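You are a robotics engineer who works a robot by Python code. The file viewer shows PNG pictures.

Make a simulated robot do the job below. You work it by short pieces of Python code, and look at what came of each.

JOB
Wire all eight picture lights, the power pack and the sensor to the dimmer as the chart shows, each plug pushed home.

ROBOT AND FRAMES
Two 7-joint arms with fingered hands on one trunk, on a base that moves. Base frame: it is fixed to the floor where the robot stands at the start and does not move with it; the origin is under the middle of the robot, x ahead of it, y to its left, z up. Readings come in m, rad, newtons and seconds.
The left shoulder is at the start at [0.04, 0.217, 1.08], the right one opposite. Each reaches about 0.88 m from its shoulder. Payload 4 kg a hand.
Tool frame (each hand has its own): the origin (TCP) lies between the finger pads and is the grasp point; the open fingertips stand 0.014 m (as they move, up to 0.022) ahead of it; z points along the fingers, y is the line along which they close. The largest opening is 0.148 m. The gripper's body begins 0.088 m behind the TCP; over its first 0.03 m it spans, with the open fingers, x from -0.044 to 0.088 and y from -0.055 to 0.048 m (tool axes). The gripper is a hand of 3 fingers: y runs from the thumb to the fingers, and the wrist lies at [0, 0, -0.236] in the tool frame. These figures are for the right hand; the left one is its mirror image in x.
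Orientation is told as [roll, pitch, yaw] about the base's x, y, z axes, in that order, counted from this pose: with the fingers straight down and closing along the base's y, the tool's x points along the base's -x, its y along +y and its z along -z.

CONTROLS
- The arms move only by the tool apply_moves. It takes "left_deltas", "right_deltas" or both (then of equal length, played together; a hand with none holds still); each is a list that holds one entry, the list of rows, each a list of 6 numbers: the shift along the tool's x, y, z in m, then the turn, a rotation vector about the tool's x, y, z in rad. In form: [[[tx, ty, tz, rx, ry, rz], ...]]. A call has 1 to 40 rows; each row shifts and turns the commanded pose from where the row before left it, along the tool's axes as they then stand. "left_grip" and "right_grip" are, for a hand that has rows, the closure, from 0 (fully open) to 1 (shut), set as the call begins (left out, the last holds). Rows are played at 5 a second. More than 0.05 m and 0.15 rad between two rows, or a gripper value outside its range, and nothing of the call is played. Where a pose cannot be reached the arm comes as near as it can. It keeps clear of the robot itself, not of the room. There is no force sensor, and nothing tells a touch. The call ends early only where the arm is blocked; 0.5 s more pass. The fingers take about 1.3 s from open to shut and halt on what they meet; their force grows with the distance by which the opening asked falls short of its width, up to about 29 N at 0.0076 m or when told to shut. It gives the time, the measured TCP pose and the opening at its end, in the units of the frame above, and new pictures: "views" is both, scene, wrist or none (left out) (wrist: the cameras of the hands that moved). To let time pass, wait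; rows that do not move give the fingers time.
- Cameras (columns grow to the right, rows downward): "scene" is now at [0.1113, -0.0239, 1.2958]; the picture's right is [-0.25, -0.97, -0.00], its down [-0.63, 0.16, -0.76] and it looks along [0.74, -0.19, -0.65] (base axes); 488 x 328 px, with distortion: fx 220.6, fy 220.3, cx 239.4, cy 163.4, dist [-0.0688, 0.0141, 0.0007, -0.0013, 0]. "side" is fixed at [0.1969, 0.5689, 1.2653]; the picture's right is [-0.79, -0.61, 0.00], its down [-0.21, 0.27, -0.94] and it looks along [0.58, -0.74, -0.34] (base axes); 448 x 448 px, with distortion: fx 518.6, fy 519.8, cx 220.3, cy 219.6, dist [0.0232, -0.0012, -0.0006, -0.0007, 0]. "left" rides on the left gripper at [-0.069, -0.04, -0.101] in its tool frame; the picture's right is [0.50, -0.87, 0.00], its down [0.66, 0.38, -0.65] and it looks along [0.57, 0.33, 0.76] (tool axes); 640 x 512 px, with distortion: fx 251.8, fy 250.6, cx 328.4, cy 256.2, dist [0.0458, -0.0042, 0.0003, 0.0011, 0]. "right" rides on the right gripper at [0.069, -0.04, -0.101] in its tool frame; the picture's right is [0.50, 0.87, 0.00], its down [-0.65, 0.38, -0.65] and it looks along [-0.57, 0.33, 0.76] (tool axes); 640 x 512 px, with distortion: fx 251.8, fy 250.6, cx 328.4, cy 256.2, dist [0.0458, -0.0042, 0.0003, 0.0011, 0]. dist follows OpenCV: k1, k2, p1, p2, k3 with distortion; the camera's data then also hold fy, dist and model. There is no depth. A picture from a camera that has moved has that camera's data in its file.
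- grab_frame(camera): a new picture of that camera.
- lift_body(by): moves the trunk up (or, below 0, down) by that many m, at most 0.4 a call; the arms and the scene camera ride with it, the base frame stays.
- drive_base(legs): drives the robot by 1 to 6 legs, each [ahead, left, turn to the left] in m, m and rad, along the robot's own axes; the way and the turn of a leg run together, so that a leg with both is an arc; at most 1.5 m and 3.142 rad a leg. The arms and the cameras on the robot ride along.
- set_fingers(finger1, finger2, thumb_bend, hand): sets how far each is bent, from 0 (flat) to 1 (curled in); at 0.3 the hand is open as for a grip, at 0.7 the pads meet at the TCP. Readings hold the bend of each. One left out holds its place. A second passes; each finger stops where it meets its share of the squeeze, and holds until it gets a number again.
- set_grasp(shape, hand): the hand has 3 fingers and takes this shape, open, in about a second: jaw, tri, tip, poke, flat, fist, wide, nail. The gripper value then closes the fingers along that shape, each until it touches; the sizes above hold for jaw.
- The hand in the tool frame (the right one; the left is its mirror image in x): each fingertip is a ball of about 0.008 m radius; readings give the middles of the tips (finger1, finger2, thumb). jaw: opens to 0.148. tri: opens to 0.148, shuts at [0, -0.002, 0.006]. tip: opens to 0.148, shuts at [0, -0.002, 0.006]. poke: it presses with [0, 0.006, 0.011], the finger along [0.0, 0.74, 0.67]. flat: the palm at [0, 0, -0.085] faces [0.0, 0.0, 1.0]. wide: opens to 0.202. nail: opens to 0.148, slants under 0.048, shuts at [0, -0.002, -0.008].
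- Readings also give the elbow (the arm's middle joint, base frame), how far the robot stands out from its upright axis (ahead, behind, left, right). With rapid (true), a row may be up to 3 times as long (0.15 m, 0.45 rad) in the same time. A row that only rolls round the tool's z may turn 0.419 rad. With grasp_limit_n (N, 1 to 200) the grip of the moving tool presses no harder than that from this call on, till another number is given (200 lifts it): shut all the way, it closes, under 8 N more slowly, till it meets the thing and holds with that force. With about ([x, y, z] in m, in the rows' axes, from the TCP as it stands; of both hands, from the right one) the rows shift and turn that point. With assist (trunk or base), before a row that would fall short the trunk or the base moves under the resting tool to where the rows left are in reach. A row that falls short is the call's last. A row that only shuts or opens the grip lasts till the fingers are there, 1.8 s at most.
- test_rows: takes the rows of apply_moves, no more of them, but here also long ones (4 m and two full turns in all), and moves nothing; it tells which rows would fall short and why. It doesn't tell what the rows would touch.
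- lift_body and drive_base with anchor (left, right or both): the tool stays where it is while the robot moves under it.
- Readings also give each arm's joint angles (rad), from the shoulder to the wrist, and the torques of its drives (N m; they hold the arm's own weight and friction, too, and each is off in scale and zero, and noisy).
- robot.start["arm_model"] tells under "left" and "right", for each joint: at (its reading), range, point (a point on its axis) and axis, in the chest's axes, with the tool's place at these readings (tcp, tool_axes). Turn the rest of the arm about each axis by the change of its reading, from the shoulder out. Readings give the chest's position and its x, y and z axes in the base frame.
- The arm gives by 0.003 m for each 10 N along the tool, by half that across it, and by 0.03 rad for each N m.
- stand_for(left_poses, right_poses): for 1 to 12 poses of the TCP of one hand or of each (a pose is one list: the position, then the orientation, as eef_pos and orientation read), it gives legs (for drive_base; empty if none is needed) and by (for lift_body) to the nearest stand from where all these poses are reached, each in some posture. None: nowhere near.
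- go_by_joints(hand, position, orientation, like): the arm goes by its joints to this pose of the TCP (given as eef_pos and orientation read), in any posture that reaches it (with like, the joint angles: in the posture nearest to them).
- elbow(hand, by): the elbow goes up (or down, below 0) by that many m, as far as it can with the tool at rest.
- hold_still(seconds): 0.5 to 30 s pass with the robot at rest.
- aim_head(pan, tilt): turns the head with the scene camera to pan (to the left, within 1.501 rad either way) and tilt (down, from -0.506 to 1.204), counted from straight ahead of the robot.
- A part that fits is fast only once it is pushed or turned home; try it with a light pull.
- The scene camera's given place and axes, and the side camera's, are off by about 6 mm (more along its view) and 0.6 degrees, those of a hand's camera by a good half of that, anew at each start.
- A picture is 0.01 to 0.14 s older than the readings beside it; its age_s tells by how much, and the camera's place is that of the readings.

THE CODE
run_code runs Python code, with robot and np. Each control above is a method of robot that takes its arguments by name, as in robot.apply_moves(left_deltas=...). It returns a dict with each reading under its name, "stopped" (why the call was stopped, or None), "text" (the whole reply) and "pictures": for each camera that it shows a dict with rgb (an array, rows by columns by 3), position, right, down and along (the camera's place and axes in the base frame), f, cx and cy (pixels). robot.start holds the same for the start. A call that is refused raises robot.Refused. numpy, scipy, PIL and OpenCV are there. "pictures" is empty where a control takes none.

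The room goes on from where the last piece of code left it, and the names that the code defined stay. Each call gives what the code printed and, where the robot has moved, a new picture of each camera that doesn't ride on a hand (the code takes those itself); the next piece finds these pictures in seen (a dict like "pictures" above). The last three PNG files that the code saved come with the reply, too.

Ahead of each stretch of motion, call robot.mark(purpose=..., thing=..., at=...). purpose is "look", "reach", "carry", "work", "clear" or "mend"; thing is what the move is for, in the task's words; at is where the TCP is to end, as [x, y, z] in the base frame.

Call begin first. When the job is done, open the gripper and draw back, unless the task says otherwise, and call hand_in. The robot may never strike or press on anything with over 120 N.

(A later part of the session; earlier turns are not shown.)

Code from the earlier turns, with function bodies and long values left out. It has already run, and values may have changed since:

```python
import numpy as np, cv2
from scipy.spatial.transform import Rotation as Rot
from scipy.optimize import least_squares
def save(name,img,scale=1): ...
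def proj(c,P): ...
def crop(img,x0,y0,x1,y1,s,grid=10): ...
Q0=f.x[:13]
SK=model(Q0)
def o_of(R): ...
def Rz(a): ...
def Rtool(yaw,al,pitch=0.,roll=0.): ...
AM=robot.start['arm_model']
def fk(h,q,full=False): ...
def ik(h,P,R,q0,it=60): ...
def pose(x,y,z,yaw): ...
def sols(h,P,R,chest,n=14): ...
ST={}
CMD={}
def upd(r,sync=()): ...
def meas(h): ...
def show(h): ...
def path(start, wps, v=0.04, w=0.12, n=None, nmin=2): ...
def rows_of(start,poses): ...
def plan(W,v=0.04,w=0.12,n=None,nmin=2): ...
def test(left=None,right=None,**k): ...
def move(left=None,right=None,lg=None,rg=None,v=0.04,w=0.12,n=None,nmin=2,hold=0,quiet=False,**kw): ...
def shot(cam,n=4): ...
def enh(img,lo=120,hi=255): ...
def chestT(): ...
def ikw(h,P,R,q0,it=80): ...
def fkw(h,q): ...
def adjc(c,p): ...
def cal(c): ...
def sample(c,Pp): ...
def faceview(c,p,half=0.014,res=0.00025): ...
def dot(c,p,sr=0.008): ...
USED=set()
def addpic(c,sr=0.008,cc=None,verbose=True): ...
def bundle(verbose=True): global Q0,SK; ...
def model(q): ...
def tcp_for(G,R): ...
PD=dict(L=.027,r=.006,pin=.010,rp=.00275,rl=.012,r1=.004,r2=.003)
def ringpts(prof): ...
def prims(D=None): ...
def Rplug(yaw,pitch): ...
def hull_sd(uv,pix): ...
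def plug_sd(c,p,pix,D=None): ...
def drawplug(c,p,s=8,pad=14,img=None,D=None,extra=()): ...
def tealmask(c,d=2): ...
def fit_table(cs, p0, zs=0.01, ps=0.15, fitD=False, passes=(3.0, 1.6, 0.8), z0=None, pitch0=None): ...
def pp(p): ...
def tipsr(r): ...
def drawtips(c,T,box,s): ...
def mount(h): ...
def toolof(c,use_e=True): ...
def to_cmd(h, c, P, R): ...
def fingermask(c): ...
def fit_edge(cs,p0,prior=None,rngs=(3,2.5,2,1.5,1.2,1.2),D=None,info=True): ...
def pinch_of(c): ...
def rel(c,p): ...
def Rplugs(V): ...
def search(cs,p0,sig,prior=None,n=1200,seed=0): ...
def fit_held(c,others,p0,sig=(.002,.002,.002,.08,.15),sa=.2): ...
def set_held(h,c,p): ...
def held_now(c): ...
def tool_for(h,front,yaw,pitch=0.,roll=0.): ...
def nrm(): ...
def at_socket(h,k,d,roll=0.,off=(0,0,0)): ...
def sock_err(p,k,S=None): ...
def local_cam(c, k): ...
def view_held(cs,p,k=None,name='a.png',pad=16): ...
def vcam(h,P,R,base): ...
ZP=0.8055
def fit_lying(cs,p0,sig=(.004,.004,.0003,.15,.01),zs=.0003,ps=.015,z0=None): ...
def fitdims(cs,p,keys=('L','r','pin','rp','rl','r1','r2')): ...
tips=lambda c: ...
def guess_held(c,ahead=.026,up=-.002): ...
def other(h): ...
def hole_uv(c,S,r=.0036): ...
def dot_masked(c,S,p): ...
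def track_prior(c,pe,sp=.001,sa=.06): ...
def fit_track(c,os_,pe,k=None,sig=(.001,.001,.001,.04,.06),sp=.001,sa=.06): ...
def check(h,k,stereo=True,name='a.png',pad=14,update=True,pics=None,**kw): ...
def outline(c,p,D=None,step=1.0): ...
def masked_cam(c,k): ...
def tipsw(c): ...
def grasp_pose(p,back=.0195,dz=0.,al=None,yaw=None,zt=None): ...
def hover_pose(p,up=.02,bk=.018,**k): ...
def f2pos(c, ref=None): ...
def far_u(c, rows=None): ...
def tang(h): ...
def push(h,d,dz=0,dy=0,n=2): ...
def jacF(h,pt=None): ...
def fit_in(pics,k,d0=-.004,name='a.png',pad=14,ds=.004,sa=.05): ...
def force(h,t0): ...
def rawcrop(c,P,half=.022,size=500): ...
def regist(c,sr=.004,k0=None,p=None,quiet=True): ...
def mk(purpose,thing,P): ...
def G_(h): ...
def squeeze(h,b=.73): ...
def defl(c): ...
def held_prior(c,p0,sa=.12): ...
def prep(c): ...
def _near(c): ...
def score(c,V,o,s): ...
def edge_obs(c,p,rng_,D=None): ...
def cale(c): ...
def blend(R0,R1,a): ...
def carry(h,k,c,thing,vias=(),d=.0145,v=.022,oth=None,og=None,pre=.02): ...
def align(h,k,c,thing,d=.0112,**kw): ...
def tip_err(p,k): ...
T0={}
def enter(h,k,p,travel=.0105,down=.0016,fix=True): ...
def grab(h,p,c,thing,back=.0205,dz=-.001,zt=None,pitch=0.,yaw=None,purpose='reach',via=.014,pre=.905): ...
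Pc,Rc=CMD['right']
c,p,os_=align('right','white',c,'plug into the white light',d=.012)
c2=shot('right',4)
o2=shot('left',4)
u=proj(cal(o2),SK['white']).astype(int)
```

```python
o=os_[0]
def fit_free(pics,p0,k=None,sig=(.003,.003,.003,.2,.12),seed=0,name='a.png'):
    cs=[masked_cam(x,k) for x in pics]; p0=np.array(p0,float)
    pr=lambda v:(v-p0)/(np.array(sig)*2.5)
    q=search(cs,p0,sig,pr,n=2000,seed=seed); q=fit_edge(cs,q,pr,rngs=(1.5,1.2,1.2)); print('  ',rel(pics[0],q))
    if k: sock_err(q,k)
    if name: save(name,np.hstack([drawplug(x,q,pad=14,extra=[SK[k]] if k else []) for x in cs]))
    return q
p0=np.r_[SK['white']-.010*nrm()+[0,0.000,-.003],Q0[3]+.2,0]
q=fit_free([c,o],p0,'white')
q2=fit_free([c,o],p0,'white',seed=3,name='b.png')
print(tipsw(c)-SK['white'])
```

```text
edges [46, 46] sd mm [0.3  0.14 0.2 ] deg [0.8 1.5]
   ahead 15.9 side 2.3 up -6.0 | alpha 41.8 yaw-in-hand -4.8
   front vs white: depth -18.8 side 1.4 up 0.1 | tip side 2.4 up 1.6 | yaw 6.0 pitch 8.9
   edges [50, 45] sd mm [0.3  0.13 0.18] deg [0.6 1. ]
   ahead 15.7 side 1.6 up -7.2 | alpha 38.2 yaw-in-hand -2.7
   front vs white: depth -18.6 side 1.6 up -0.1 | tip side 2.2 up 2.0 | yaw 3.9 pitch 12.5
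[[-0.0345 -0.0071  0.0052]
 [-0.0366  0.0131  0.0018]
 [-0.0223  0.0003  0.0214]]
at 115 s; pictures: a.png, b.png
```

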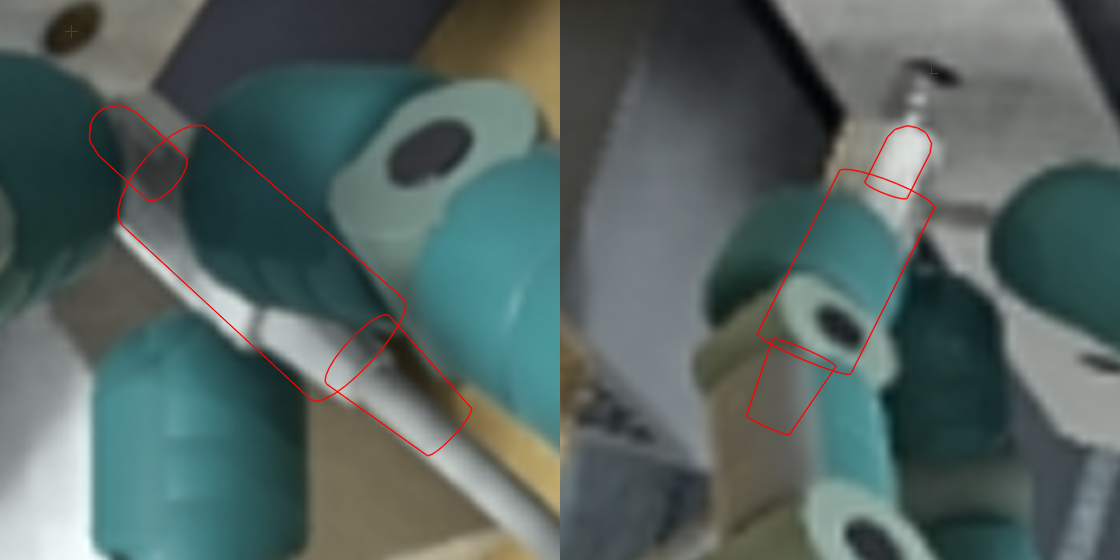

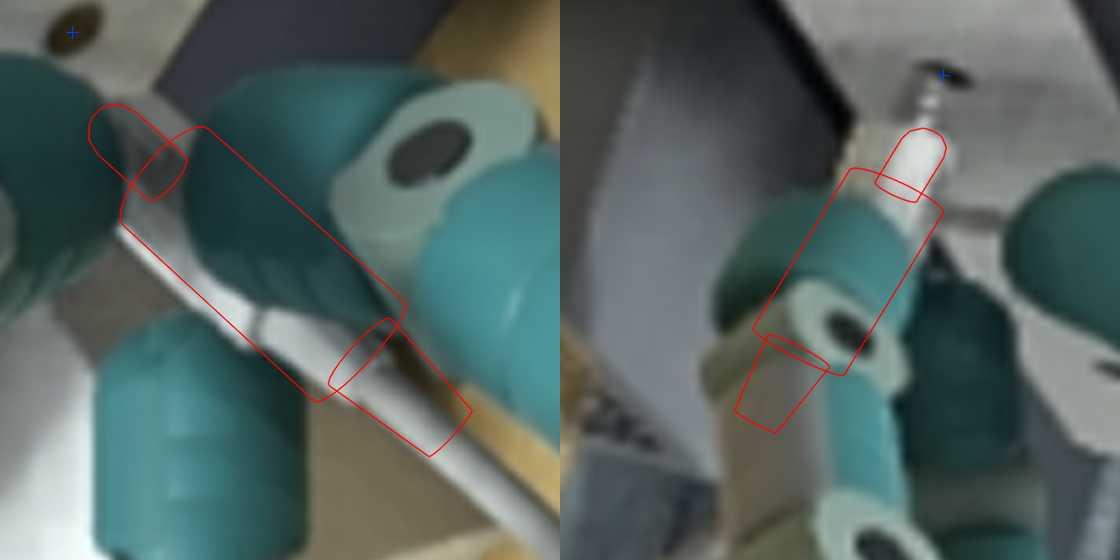

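```python
cc,oo=cale(c),cale(o)
def res(v):
    X=Rplug(v[3],v[4])[:,0]
    return np.r_[proj(cc,v[:3]-X*(PD['L']+PD['rl']))-[356.5,249],proj(oo,v[:3]+X*(PD['pin']-.001))-[469.3,258.2],(proj(oo,v[:3])-[467.2,263.3])*.5,(proj(cc,v[:3]-X*PD['L'])-[340,236])*.5]
f=least_squares(res,np.r_[SK['white']+[-.0095,.005,-.001],.15,0],x_scale=[1e-3]*3+[.05]*2); print(f.fun); q=f.x; sock_err(q,'white'); print(rel(c,q))
save('b.png',np.hstack([drawplug(x,q,pad=14,extra=[SK['white']]) for x in (cc,oo)]))
q=fit_free([c,o],q,'white',sig=(.0008,.001,.001,.05,.05))
```

```text
[-0.475  -0.2614  0.1203 -0.4386  0.2021  0.5531  1.2412  0.6541]
   front vs white: depth -12.7 side 5.1 up 0.9 | tip side 7.1 up 1.0 | yaw 12.4 pitch 0.7
ahead 23.0 side 2.0 up -2.9 | alpha 50.0 yaw-in-hand -11.3
   edges [34, 28] sd mm [0.34 0.21 0.19] deg [0.7 1.1]
   ahead 25.2 side 1.1 up -5.5 | alpha 50.5 yaw-in-hand -8.3
   front vs white: depth -10.5 side 5.2 up -2.0 | tip side 6.7 up -1.9 | yaw 9.5 pitch 0.2
at 115 s; pictures: b.png, a.png
```

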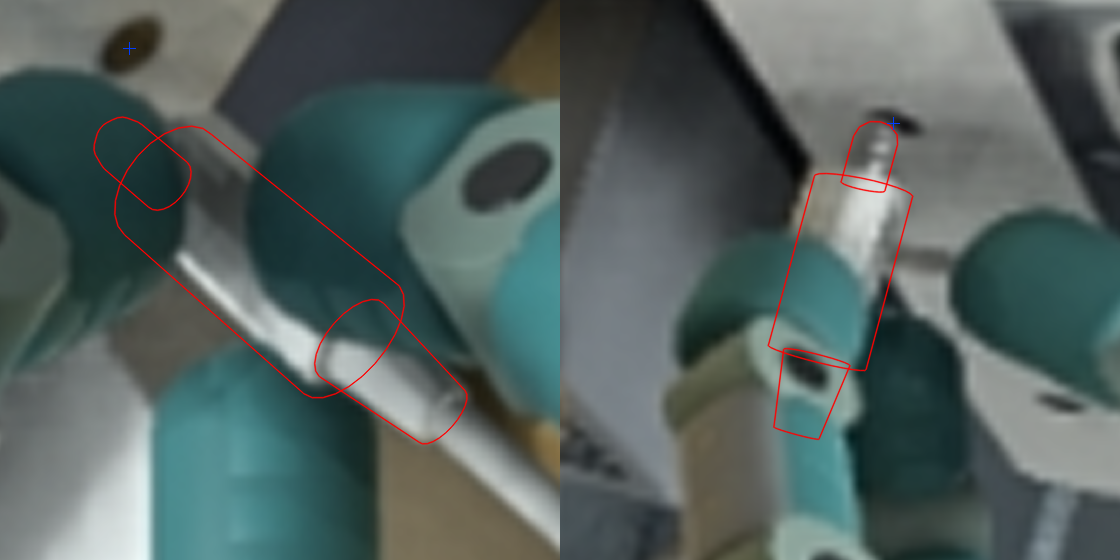

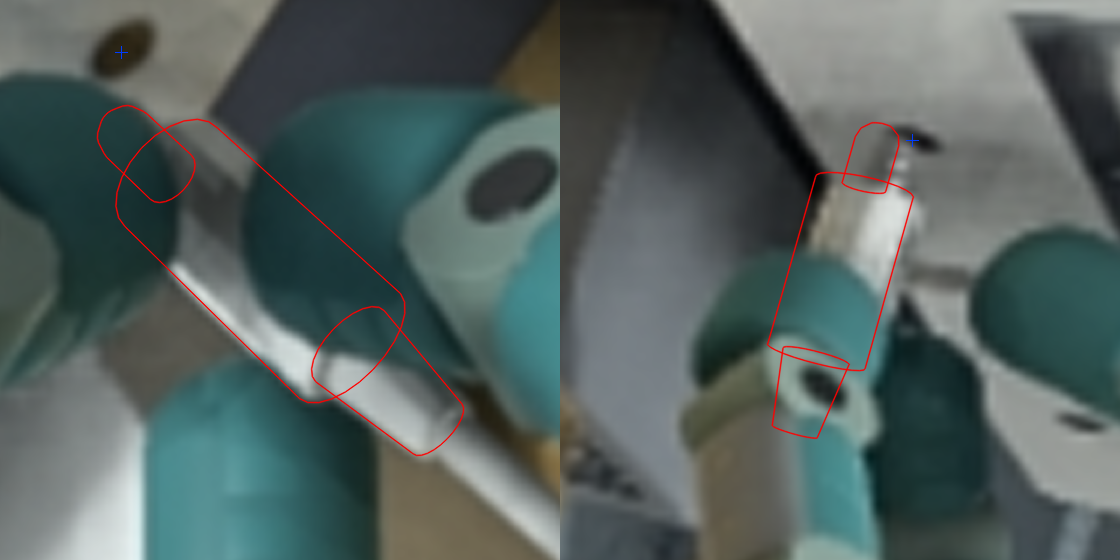

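```python
set_held('right',c,q)
Pc,Rc=CMD['right']
tgt=np.array([.818,-.328,ZP+.001]); d=tgt-q[:3]
mk('mend','plug slipping in the pinch: lay it on the table to grip anew',Pc+d)
move(right=[(Pc+[-.022,.004,-.004],Rc),(Pc+d+[0,-.012,.035],Rc),(Pc+d,Rc)],v=.016)
c=regist(shot('right',3)); o=regist(shot('left',3))
save('a.png',np.hstack([crop(c['rgb'],230,130,430,330,3,20),drawplug(cale(o),np.r_[tgt,.17,0],pad=25)[:,:].repeat(1,0) if 0 else cv2.resize(drawplug(cale(o),np.r_[tgt,.17,0],pad=25),(600,600))]))
```

```text
right t=118.3 pos [ 0.7914 -0.333   0.8224] m-c mm [-0.5 -1.3  0.8] rot [ 0.004 -0.    -0.002] gap 0.0044 q [ 1.4   0.7  -1.96  2.    0.66 -1.42 -0.96] elb [ 0.53 -0.58  1.09]
   tips [[7.8, 0.5, 7.1], [-12.9, 7.0, 7.1], [-0.3, -17.3, 5.7]] bend [0.7, 0.65, 0.65]
   right AUX,red,blue,yellow,green,orange dropped [] e [-0.1 -0.4 -0.9 -0.1  1.   0.8]
   left p3,p4,p6,p7,p8,AUX,orange,purple,white,teal,SENSOR dropped [] e [-0.4  1.3  0.   0.5 -1.2  0. ]
at 118 s; pictures: scene, side, a.png
```

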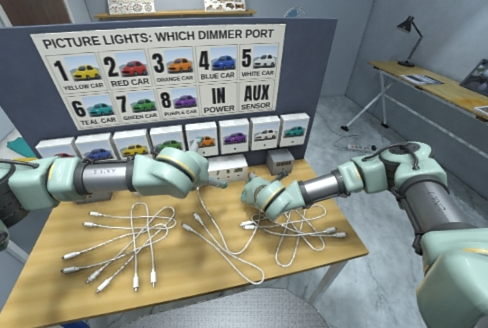

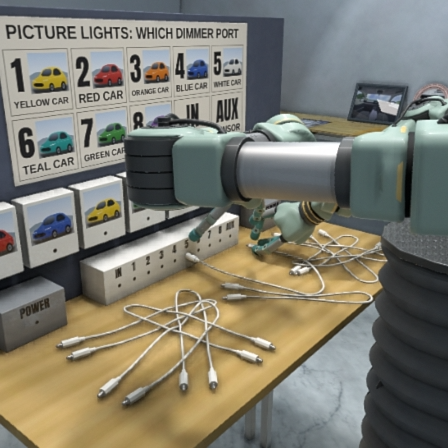

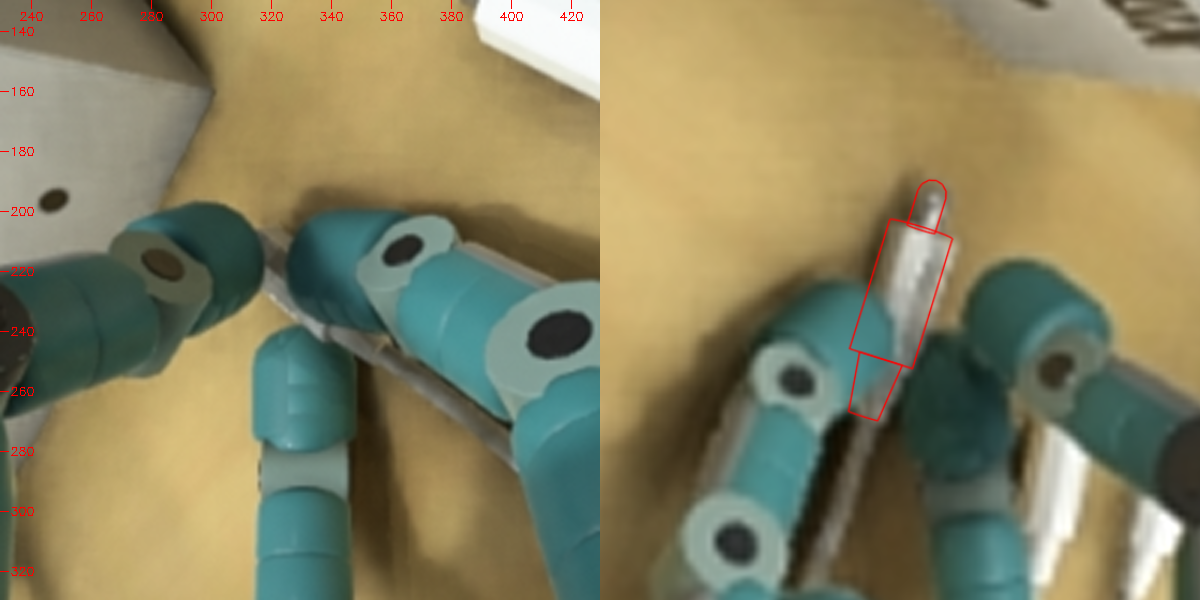

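```python
Pc,Rc=CMD['right']
mk('mend','grip the plug anew',Pc+[0,0,.004])
move(right=[(Pc+[0,0,.004],Rc)],rg=.85,n=3,grasp_limit_n=200)
c=regist(shot('right',4)); o=regist(shot('left',4))
q,cs=fit_lying([c,o],np.r_[tgt[:2],ZP,.22,0],sig=(.002,.002,.0003,.1,.01))
save('a.png',np.hstack([drawplug(x,q,pad=14) for x in cs]))
print(tipsw(c), meas('right')[0]-toolof(c)[0], tang('right'))
```

```text
right t=119.3 pos [ 0.792  -0.3341  0.8259] m-c mm [ 0.1 -2.4  0.3] rot [ 0.002  0.003 -0.002] gap 0.0215 q [ 1.42  0.7  -1.97  2.    0.67 -1.42 -0.95] elb [ 0.53 -0.58  1.1 ]
   tips [[15.3, 8.3, 5.7], [-17.9, 10.2, 7.4], [-0.3, -20.1, 5.4]] bend [0.64, 0.63, 0.64]
   right AUX,red,blue,yellow,green,orange dropped [] e [-0.1 -0.2  0.2 -0.4  1.  -0.5]
   left p3,p4,p6,p7,p8,AUX,orange,purple,white,teal,SENSOR dropped [] e [-0.4  1.3 -0.   0.5 -1.2  0.1]
   edges [111, 64] sd mm [0.15 0.1  0.15] deg [0.3 0.5]
front [ 0.8197 -0.3322  0.8053] yaw 7.3 pitch -0.1
[[ 0.7895 -0.3485  0.8145]
 [ 0.7898 -0.3153  0.8121]
 [ 0.8074 -0.3331  0.8367]] [ 0.0015 -0.0008  0.0013] [0.5 0.1]
at 119 s; pictures: scene, side, a.png
```

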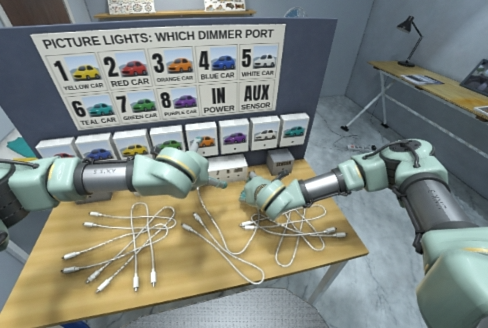

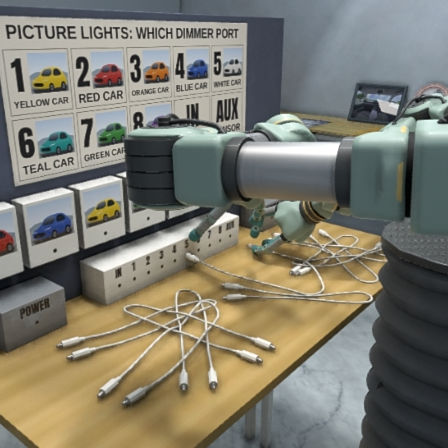

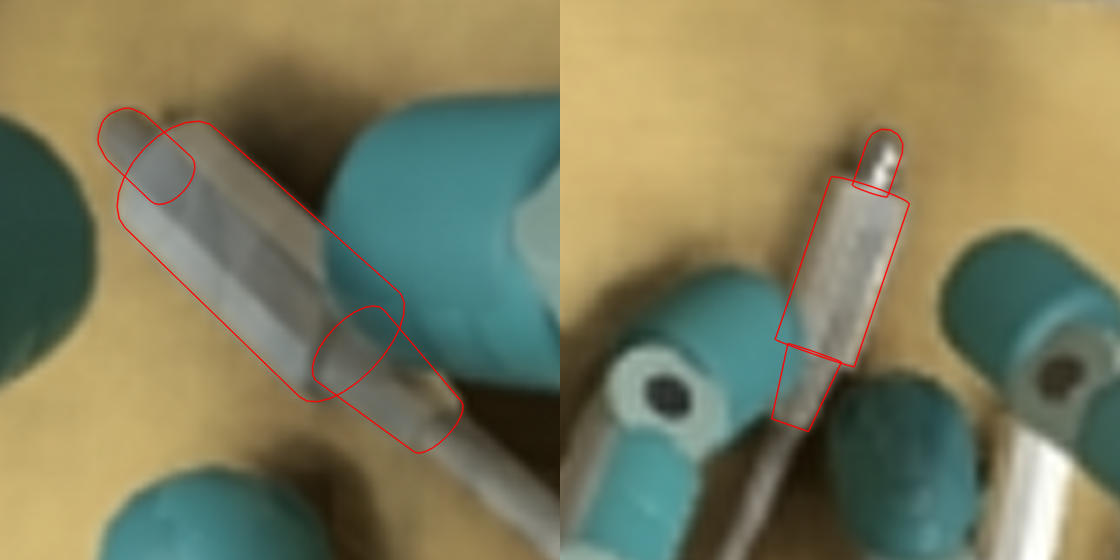

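```python
def rt(h):
    T=np.array(ST[h+'_fingertips'])[:2]*1e3; return 'r %s t %s z %s'%(np.round(.866*np.abs(T[:,0])+.5*T[:,1],1),np.round(.5*np.abs(T[:,0])-.866*T[:,1],1),T[:,2])
P,R=grasp_pose(q,.0195,dz=.0018); Pc,Rc=to_cmd('right',c,P,R); mk('reach','plug of the port 5 cable',Pc)
move(right=[(Pc+[0,0,.005],Rc),(Pc,Rc)],rg=.89,v=.006,nmin=4,grasp_limit_n=200)
c=regist(shot('right',4)); o=regist(shot('left',4))
q,cs=fit_lying([c,o],q,sig=(.001,.001,.0003,.05,.01))
save('a.png',np.hstack([drawplug(x,q,pad=14) for x in cs]))
print(tipsw(c), meas('right')[0]-toolof(c)[0], rt('right'),defl(c),rel(c,q))
```

```text
right t=121.0 pos [ 0.8022 -0.3355  0.8171] m-c mm [ 0.3 -2.4 -0.7] rot [ 0.002 -0.008  0.001] gap 0.0175 q [ 1.43  0.74 -2.01  1.95  0.55 -1.17 -1.11] elb [ 0.52 -0.58  1.1 ]
   tips [[14.1, 7.5, 5.8], [-14.3, 6.4, 5.0], [0.0, -15.9, 6.3]] bend [0.66, 0.66, 0.65]
   right AUX,blue,yellow,green,orange dropped [] e [0.2 0.7 0.1 0.1 1.5 0. ]
   left p3,p4,p6,p7,p8,AUX,orange,purple,white,teal,SENSOR dropped [] e [-0.4  1.2 -0.1  0.4 -1.2 -0. ]
   edges [109, 48] sd mm [0.14 0.13 0.16] deg [0.3 0.5]
front [ 0.8207 -0.3326  0.8054] yaw 6.5 pitch 0.1
[[ 0.8028 -0.3485  0.8078]
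 [ 0.7992 -0.3203  0.8091]
 [ 0.8161 -0.3325  0.8255]] [ 0.0009 -0.0011 -0.0001] r [16.  15.6] t [0.6 1.6] z [5.8 5. ] 0.4 ahead 19.7 side 0.5 up -3.1 | alpha 50.5 yaw-in-hand 0.9
at 121 s; pictures: scene, side, a.png
```

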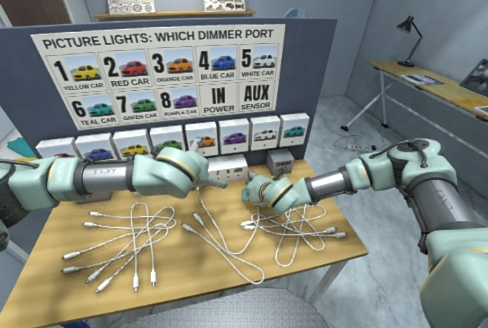

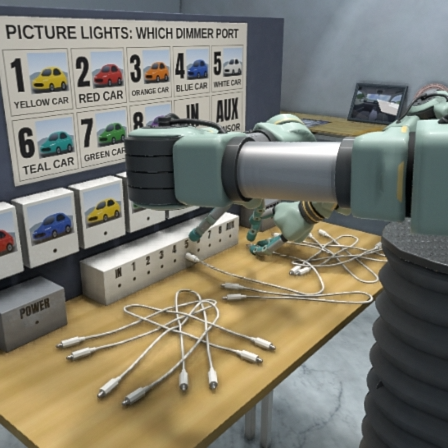

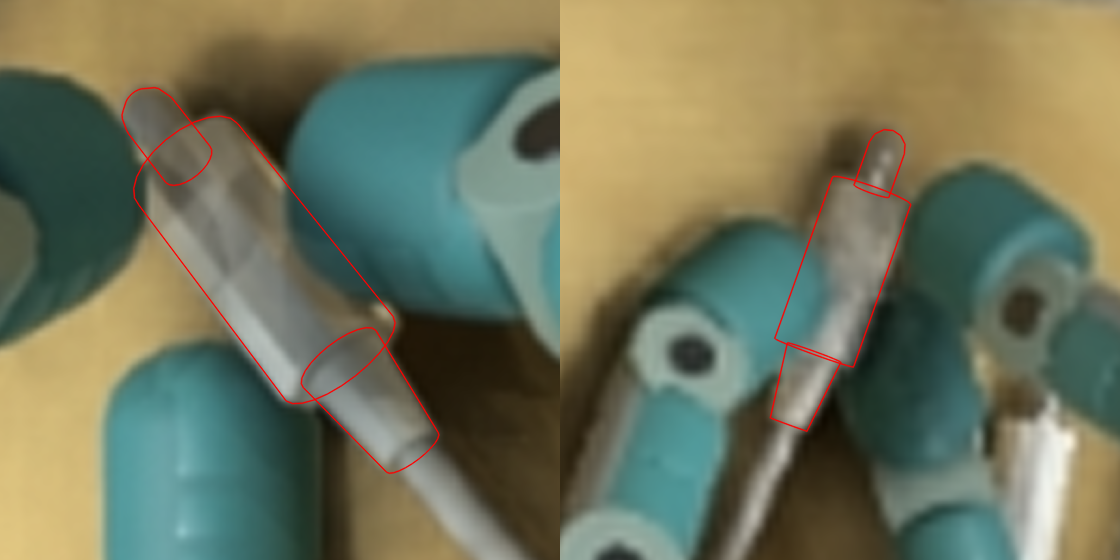

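```python
Pc,Rc=CMD['right']
move(right=[(Pc+[0,0,-.0016],Rc)],n=1,quiet=True)
c1=regist(shot('right',4)); print('touch',toolof(c1)[0],defl(c1),far_u(c1),rt('right'))
squeeze('right'); c2=regist(shot('right',4)); print('squeezed',toolof(c2)[0],defl(c2),far_u(c2),rt('right'))
Pc,Rc=CMD['right']; mk('carry','plug of the port 5 cable, to the white light',at_socket('right','white',.014)[0])
move(right=[(Pc+[0,0,.010],Rc)],n=2,quiet=True)
c=regist(shot('right',4)); o=regist(shot('left',4)); print('lifted',toolof(c)[0],defl(c),far_u(c),rt('right'))
q,cs=fit_held(c,[o],guess_held(c,.0195,-.0025),sig=(.002,.002,.002,.05,.05),sa=.08)
save('a.png',np.hstack([drawplug(x,q,pad=14) for x in cs]))
save('b.png',np.hstack([crop(x['rgb'],280,180,380,330,4,0) for x in(c1,c2,c)]))
```

```text
right AUX,blue,yellow,green,orange dropped [] e [ 0.5  0.5  0.3 -0.2  1.3  0.4]
touch [ 0.8012 -0.334   0.8172] 0.2 [np.float64(329.8), np.float64(329.7)] r [15.2 15.6] t [0.9 1.6] z [6.2 5. ]
   tips [[12.0, 2.8, 5.5], [-11.1, 2.9, 5.1], [0.0, -15.9, 6.3]]
   right AUX,blue,yellow,green,orange dropped [] e [ 0.5  0.1 -0.4 -0.6 -0.7  0.4]
squeezed [ 0.8013 -0.334   0.8148] 3.8 [np.float64(325.8), np.float64(326.7)] r [11.8 11.1] t [3.6 3. ] z [5.5 5.1]
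   right AUX,blue,yellow,green,orange dropped [] e [-0.9 -1.8 -0.5  0.8  0.4 -0.1]
   left p3,p4,p6,p7,p8,AUX,orange,purple,white,teal,SENSOR dropped [] e [-0.4  1.2 -0.1  0.5 -1.2  0. ]
lifted [ 0.8011 -0.3336  0.8245] 3.7 [np.float64(325.9), np.float64(326.7)] r [11.7 11.1] t [2.1 3. ] z [6.3 5.1]
   edges [95, 37] sd mm [0.14 0.12 0.16] deg [0.4 0.6]
front [ 0.8233 -0.3318  0.8149] yaw 5.9 pitch 0.8 | ahead 20.0 side 0.5 up -3.6 | alpha 49.8 yaw-in-hand 1.5
at 124 s; pictures: scene, side, a.png, b.png
```

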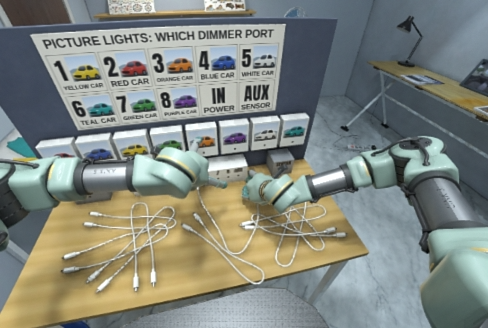

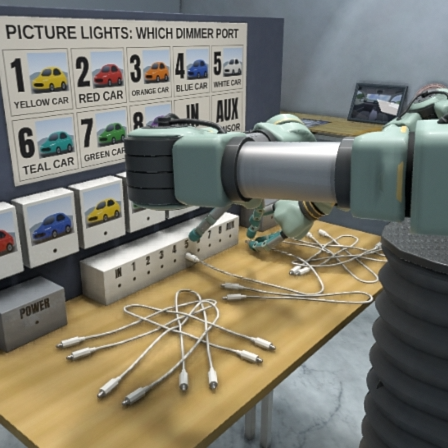

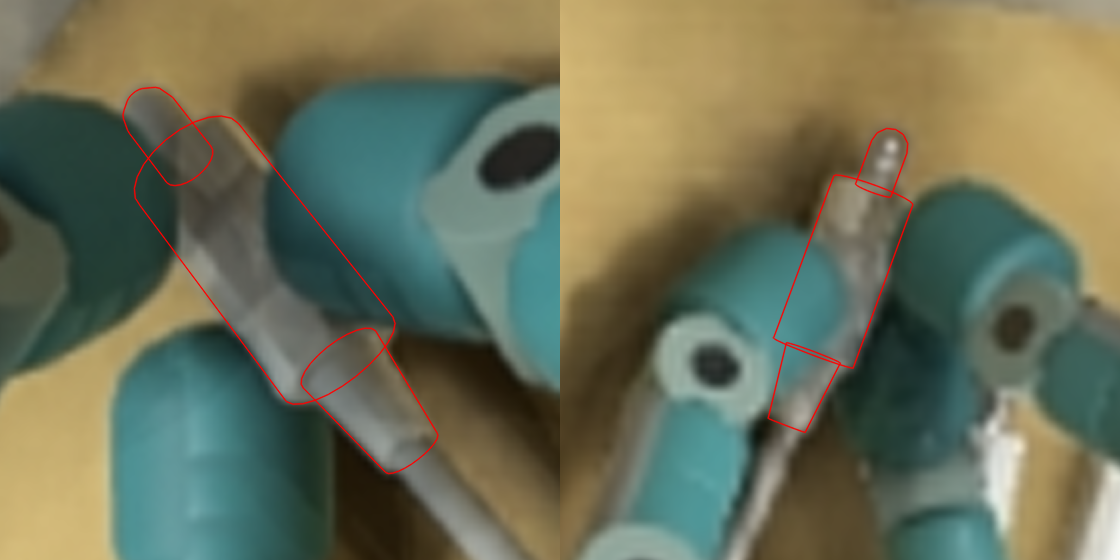

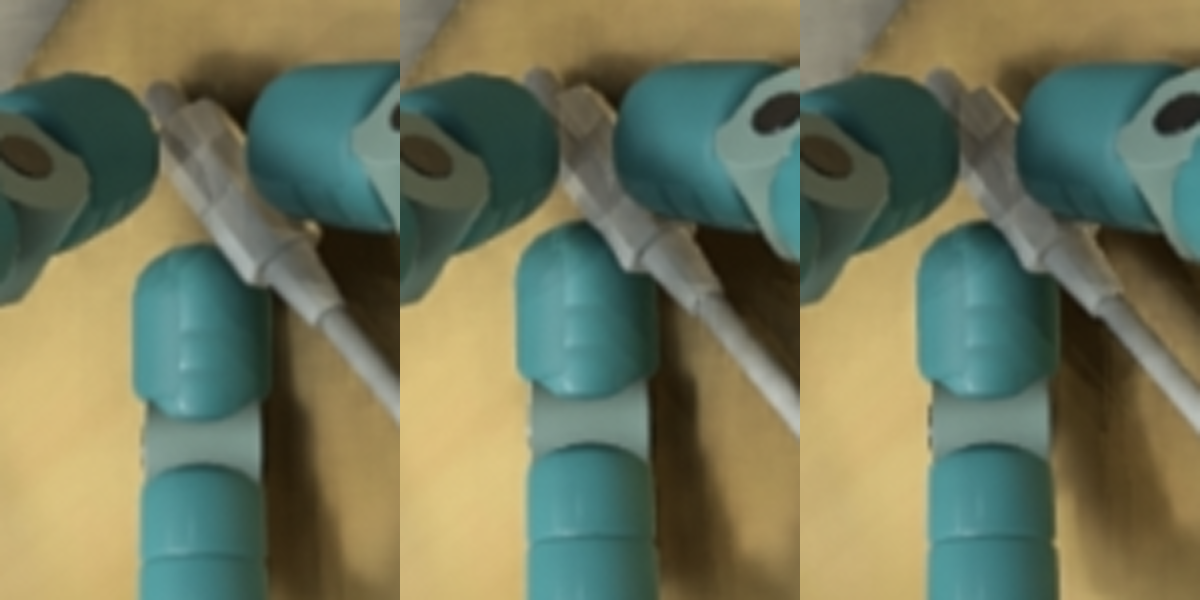

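```python
set_held('right',c,q); Pc,Rc=CMD['right']
carry('right','white',c,'plug of the port 5 cable, to the white light',vias=[(Pc+[0.008,-.035,.065],.6)],d=.0135,pre=.015)
c,p,os_=check('right','white',sp=.0015,sig=(.0015,.0015,.0015,.05,.08)); print(defl(c))
```

```text
right t=126.5 pos [ 0.8564 -0.4076  0.9328] m-c mm [ 0.8 -1.6 -0.1] rot [-0.002 -0.001  0.003] gap 0.0079 q [ 1.72  0.83 -1.99  1.87  0.94 -1.1  -1.37] elb [ 0.51 -0.61  1.18]
   tips [[11.2, 4.0, 6.3], [-11.1, 2.9, 5.1], [0.0, -15.9, 6.3]] bend [0.68, 0.68, 0.65]
   right purple,white,SENSOR dropped [] e [ 0.5  0.3 -0.6  0.3  1.  -0.5]
   left p3,p4,p6,p7,p8,AUX,orange,purple,white,teal,SENSOR dropped [] e [-0.3  1.3 -0.   0.6 -1.3  0. ]
 expected   front vs white: depth -13.1 side 0.1 up 0.7 | tip side 0.1 up 0.7 | yaw 0.1 pitch -0.2
   edges [81, 34] sd mm [0.19 0.11 0.15] deg [0.6 0.9]
   ahead 19.9 side 0.9 up -3.2 | alpha 49.3 yaw-in-hand 1.0
 seen       front vs white: depth -13.2 side -0.1 up 1.3 | tip side 0.0 up 1.3 | yaw 0.6 pitch 0.3
3.8
at 127 s; pictures: scene, side, a.png
```

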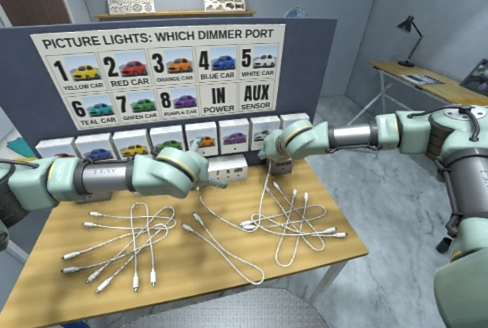

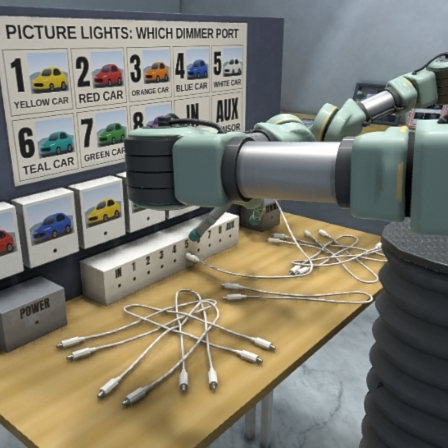

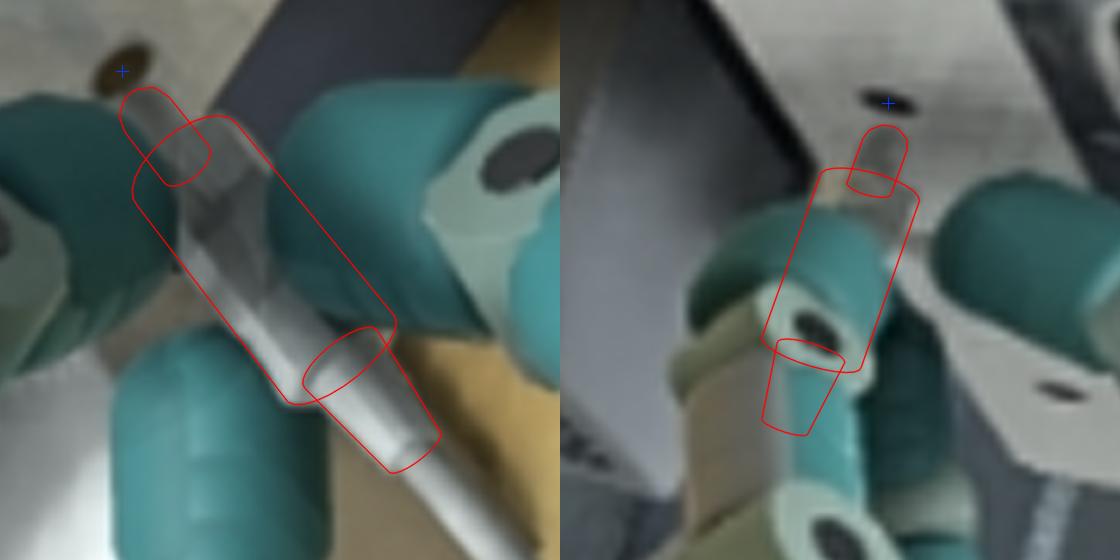

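```python
mk('work','plug into the white light',at_socket('right','white',0)[0])
c,q,o=enter('right','white',p)
```

```text
right t=129.0 pos [ 0.8663 -0.4075  0.9282] m-c mm [-3.5 -1.2 -1.8] rot [-0.001  0.001  0.003] gap 0.0098 q [ 1.72  0.81 -2.01  1.81  0.94 -1.06 -1.4 ] elb [ 0.51 -0.61  1.18]
   tips [[11.9, 6.1, 6.6], [-10.0, 6.0, 5.8], [0.0, -15.9, 6.3]] bend [0.67, 0.68, 0.65]
  F 6.3
   right purple dropped [] e [-0.6 -0.3 -0.1  0.4 -0.8  0.3]
   left p3,p4,p6,p7,p8,AUX,orange,purple,teal,SENSOR dropped [] e [ 0.8  0.1 -0.3 -0.3  1.9  0.7]
   edges [77, 8] sd mm [0.29 0.23 0.33] deg [0.7 1.2]
   front vs white: depth -6.6 side -0.6 up -1.3 | tip side 0.0 up -0.2 | yaw 3.9 pitch 6.6
  defl 0.4 ahead 17.6 side 0.8 up -1.7 | alpha 42.8 yaw-in-hand -2.3
at 129 s; pictures: scene, side, a.png
```

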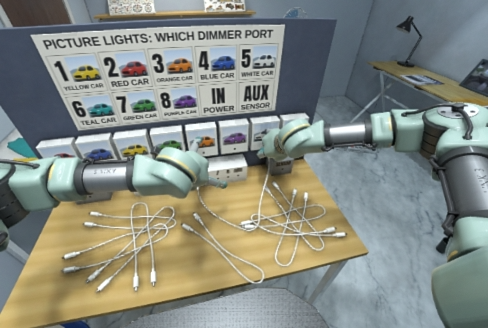

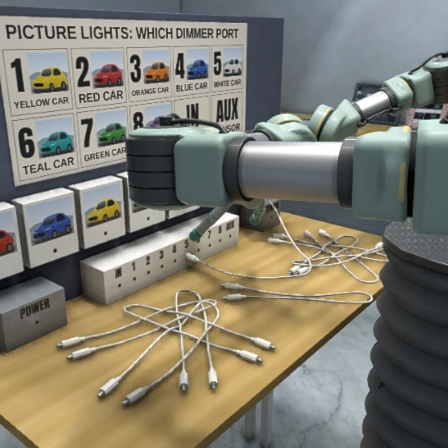

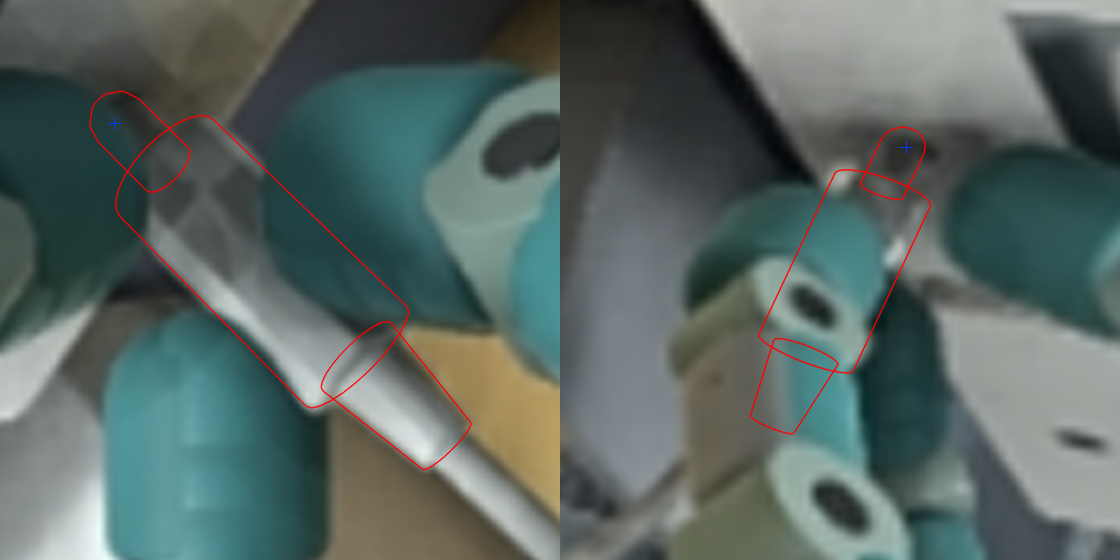

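```python
squeeze('right')
def look_in(h,k,d0,ds=.002,sa=.08):
    c=regist(shot(h,3)); o=regist(shot(other(h),3)); q=fit_in([c,o],k,d0,ds=ds,sa=sa); print('  defl',defl(c),rel(c,q),'F',force(h,T0[h]),'thumb gap %.1f'%(1e3*((SK[k]-tipsw(c)[2])@nrm()-.008))); return c,q,o
c,q,o=look_in('right','white',-.0055); show('right')
```

```text
tips [[9.9, 5.5, 5.3], [-9.5, 3.9, 6.0], [0.0, -15.9, 6.3]]
   right purple dropped [] e [ 0.2 -1.1  0.2  1.2  0.3  0.3]
   left p3,p4,p6,p7,p8,AUX,orange,purple,teal,SENSOR dropped [] e [ 0.9  0.1 -0.2 -0.4  1.5  0.5]
   edges [66, 5] sd mm [0.41 0.26 0.36] deg [0.9 1.5]
   front vs white: depth -5.2 side -0.1 up -0.6 | tip side 0.4 up 0.5 | yaw 3.2 pitch 6.5
  defl 2.6 ahead 18.1 side 2.0 up -0.9 | alpha 42.9 yaw-in-hand -1.7 F 8.1 thumb gap 1.5
right t=130.1 pos [ 0.8664 -0.4073  0.9286] m-c mm [-3.4 -1.  -1.4] rot [0.    0.004 0.003] gap 0.0082 q [ 1.72  0.8  -2.01  1.81  0.94 -1.05 -1.4 ] elb [ 0.51 -0.61  1.17]
   tips [[9.9, 5.5, 5.3], [-9.5, 3.9, 6.0], [0.0, -15.9, 6.3]] bend [0.68, 0.69, 0.65]
at 130 s; pictures: scene, side, a.png
```

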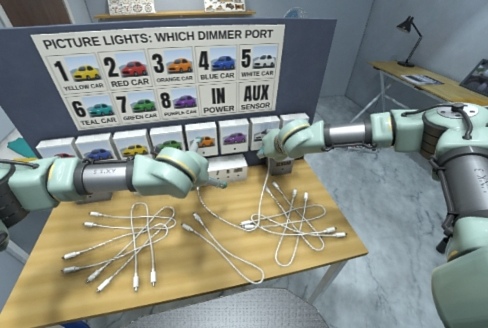

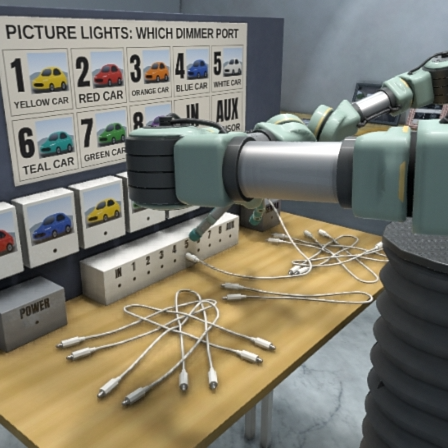

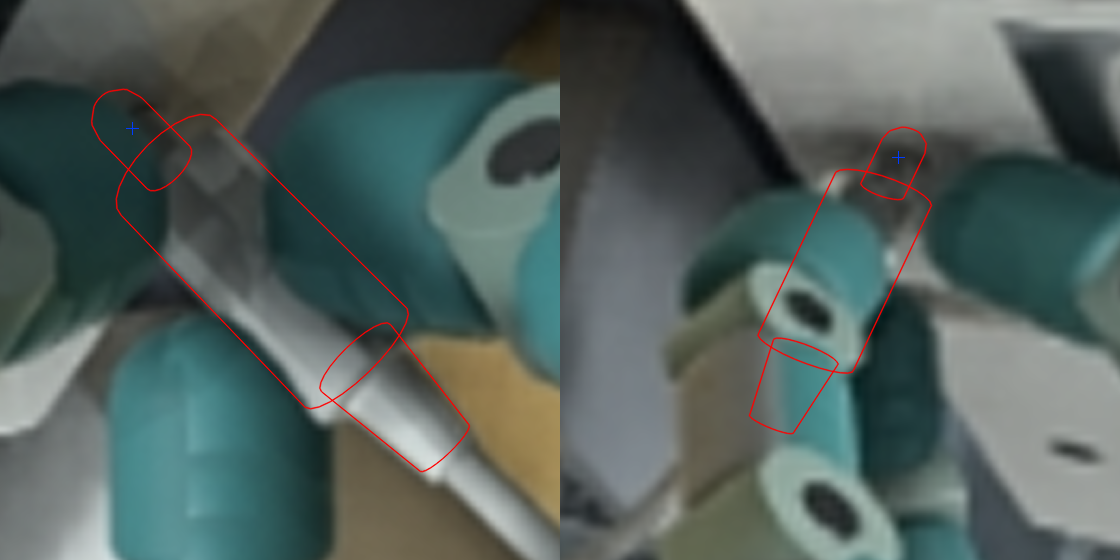

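```python
def nudge(h,d=0,dy=0,dz=0,n=2,**kw):
    Pc,Rc=CMD[h]; move(**{h:[(Pc+Rz(Q0[3])@[d,dy,dz],Rc)]},n=n,quiet=True,**kw)
nudge('right',.003,.0012,.0028,n=3)
c,q,o=look_in('right','white',-.005); show('right')
```

```text
   right purple dropped [] e [-0.2 -0.1 -0.   0.1 -0.3  0.1]
   left p3,p4,p6,p7,p8,AUX,orange,purple,white,teal dropped [] e [ 1.   0.1 -0.2 -0.1  1.2  0.5]
   edges [76, 17] sd mm [0.24 0.24 0.33] deg [0.9 1.4]
   front vs white: depth -5.9 side 0.3 up -0.7 | tip side 0.2 up 0.3 | yaw -0.6 pitch 5.9
  defl 2.4 ahead 15.3 side 0.1 up -2.8 | alpha 43.4 yaw-in-hand 2.1 F 9.9 thumb gap -0.1
right t=131.3 pos [ 0.8674 -0.4075  0.9303] m-c mm [-5.4 -2.3 -2.5] rot [0.    0.006 0.001] gap 0.0088 q [ 1.72  0.8  -2.01  1.8   0.95 -1.05 -1.4 ] elb [ 0.51 -0.6   1.18]
   tips [[11.4, 5.2, 6.1], [-9.5, 3.9, 6.0], [0.0, -15.9, 6.3]] bend [0.68, 0.69, 0.65]
at 131 s; pictures: scene, side, a.png
```

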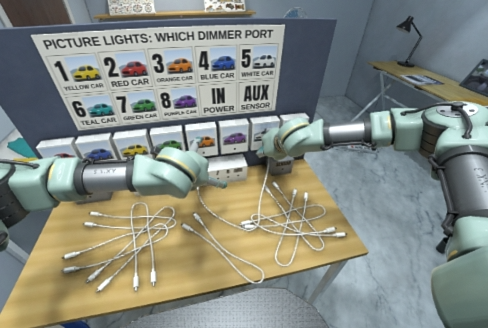

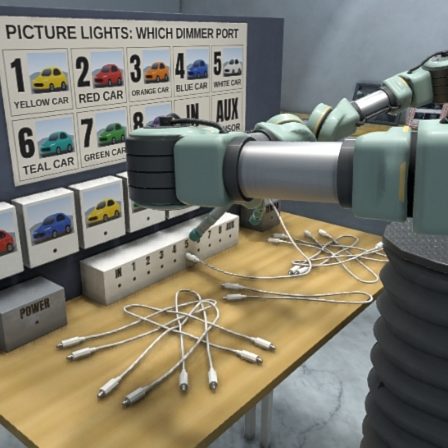

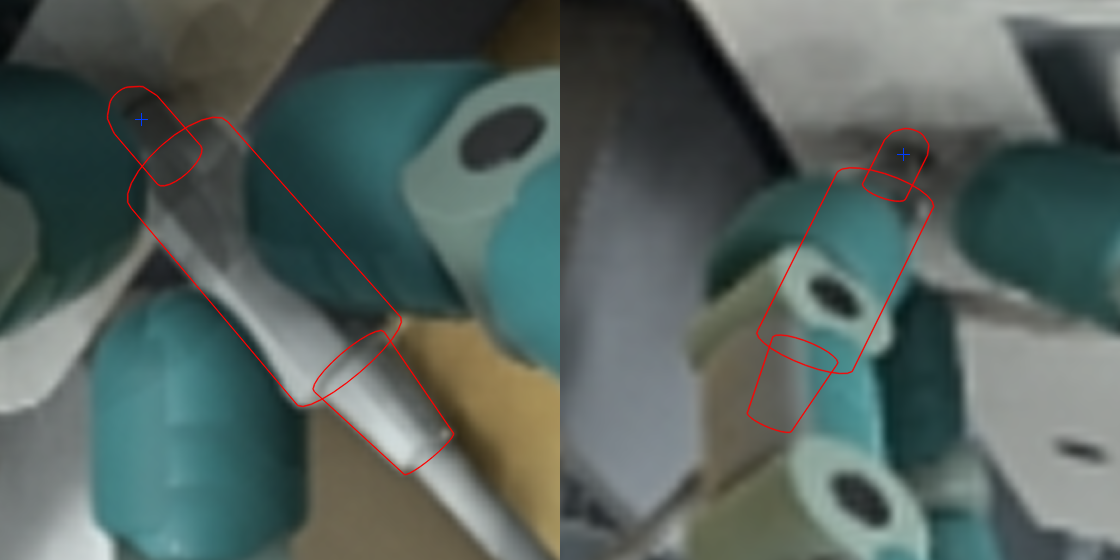

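```python
nudge('right',-.006,0,.0005,n=2)
c,q,o=look_in('right','white',-.006); show('right')
```

```text
right purple,white dropped [] e [-1.5  0.3  2.5  0.3  0.3 -0.8]
   left p3,p4,p6,p7,p8,AUX,orange,purple,teal,SENSOR dropped [] e [-0.   0.9 -0.4  0.4 -0.2  0.1]
   edges [61, 11] sd mm [0.28 0.32 0.36] deg [1.  1.4]
   front vs white: depth -5.5 side 0.4 up -0.1 | tip side -0.3 up -0.1 | yaw -4.0 pitch -0.4
  defl 4.9 ahead 15.4 side 3.2 up -1.3 | alpha 49.9 yaw-in-hand 5.5 F 3.2 thumb gap 0.2
right t=132.2 pos [ 0.8669 -0.4066  0.9312] m-c mm [ 0.1 -1.5 -2.1] rot [-0.003  0.001  0.001] gap 0.0073 q [ 1.72  0.81 -2.01  1.82  0.94 -1.07 -1.39] elb [ 0.51 -0.61  1.18]
   tips [[10.7, 3.9, 6.3], [-11.3, 2.2, 5.9], [0.0, -15.9, 6.3]] bend [0.69, 0.69, 0.65]
at 132 s; pictures: scene, side, a.png
```

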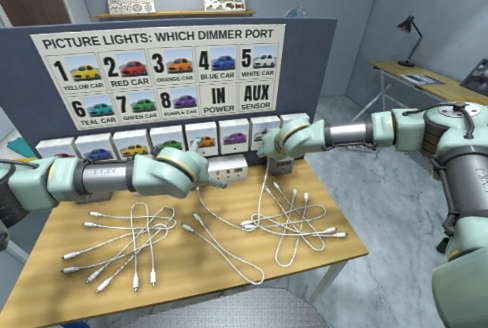

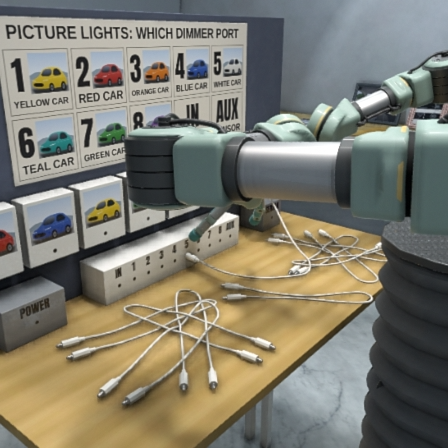

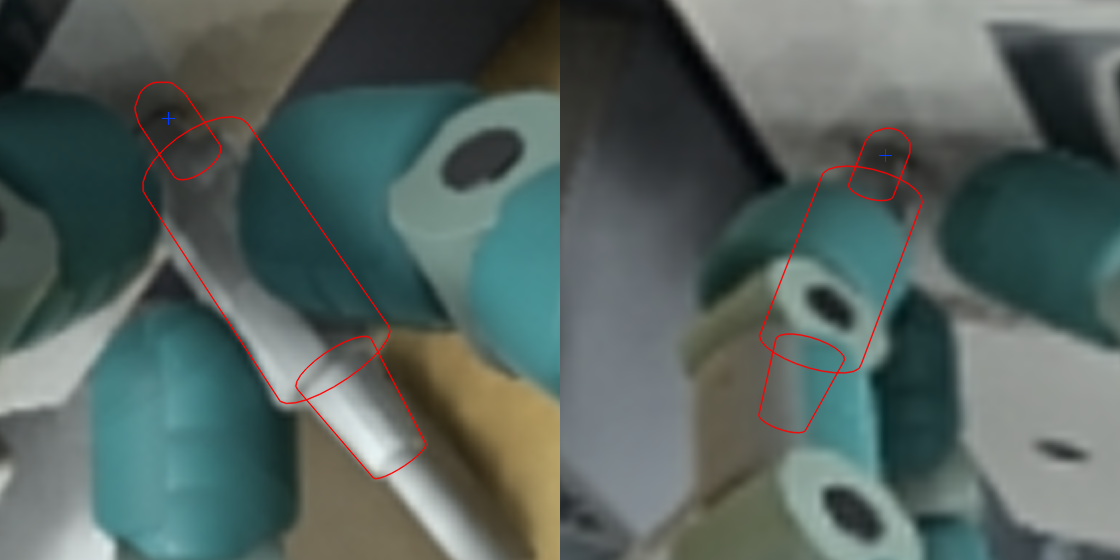

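```python
USED.add('white')
c=regist(c); q=fit_in([c,o],'white',-.0055,ds=.002,sa=.08); print(rel(c,q))
def tilt_about(h,da,d=0,dy=0,dz=0,pt=(0,.003,.006)):
    Pc,Rc=CMD[h]; A=Rot.from_rotvec(-da*Rz(Q0[3])[:,1]).as_matrix(); G=Pc+Rc@np.array(pt); R=A@Rc
    return G-R@np.array(pt)+Rz(Q0[3])@[d,dy,dz],R
B=tilt_about('right',np.radians(16)); print(B[1][:,2]); test(right=[B])
print(ikw('right',*B,ST['right_joint angles']), AM['right']['range'])
```

```text
right purple dropped [] e [-0.4 -0.2 -0.1  0.2 -0.6  0.2]
   edges [74, 9] sd mm [0.24 0.27 0.36] deg [1.  1.5]
   front vs white: depth -6.1 side 0.4 up -0.2 | tip side 0.1 up -0.0 | yaw -2.2 pitch 0.9
ahead 15.7 side 1.4 up -3.0 | alpha 48.6 yaw-in-hand 3.7
[ 0.9097 -0.0066 -0.4151]
4 rows: every row is in reach
right fingertips at the last pose, as now bent (base frame): [[0.869, -0.418, 0.926], [0.869, -0.396, 0.926], [0.877, -0.407, 0.944]]
(array([ 1.5476,  0.8628, -1.9412,  1.9262,  0.462 , -1.1882, -1.0869]), np.float64(3.122935632607618e-06)) [[-1.15192, 2.96706], [-0.40143, 2.56563], [-2.56563, 2.56563], [0.03491, 2.51327], [-2.86234, 2.86234], [-2.86234, 2.86234], [-3.00197, 3.00197]]
at 132 s; pictures: scene, side, a.png
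```

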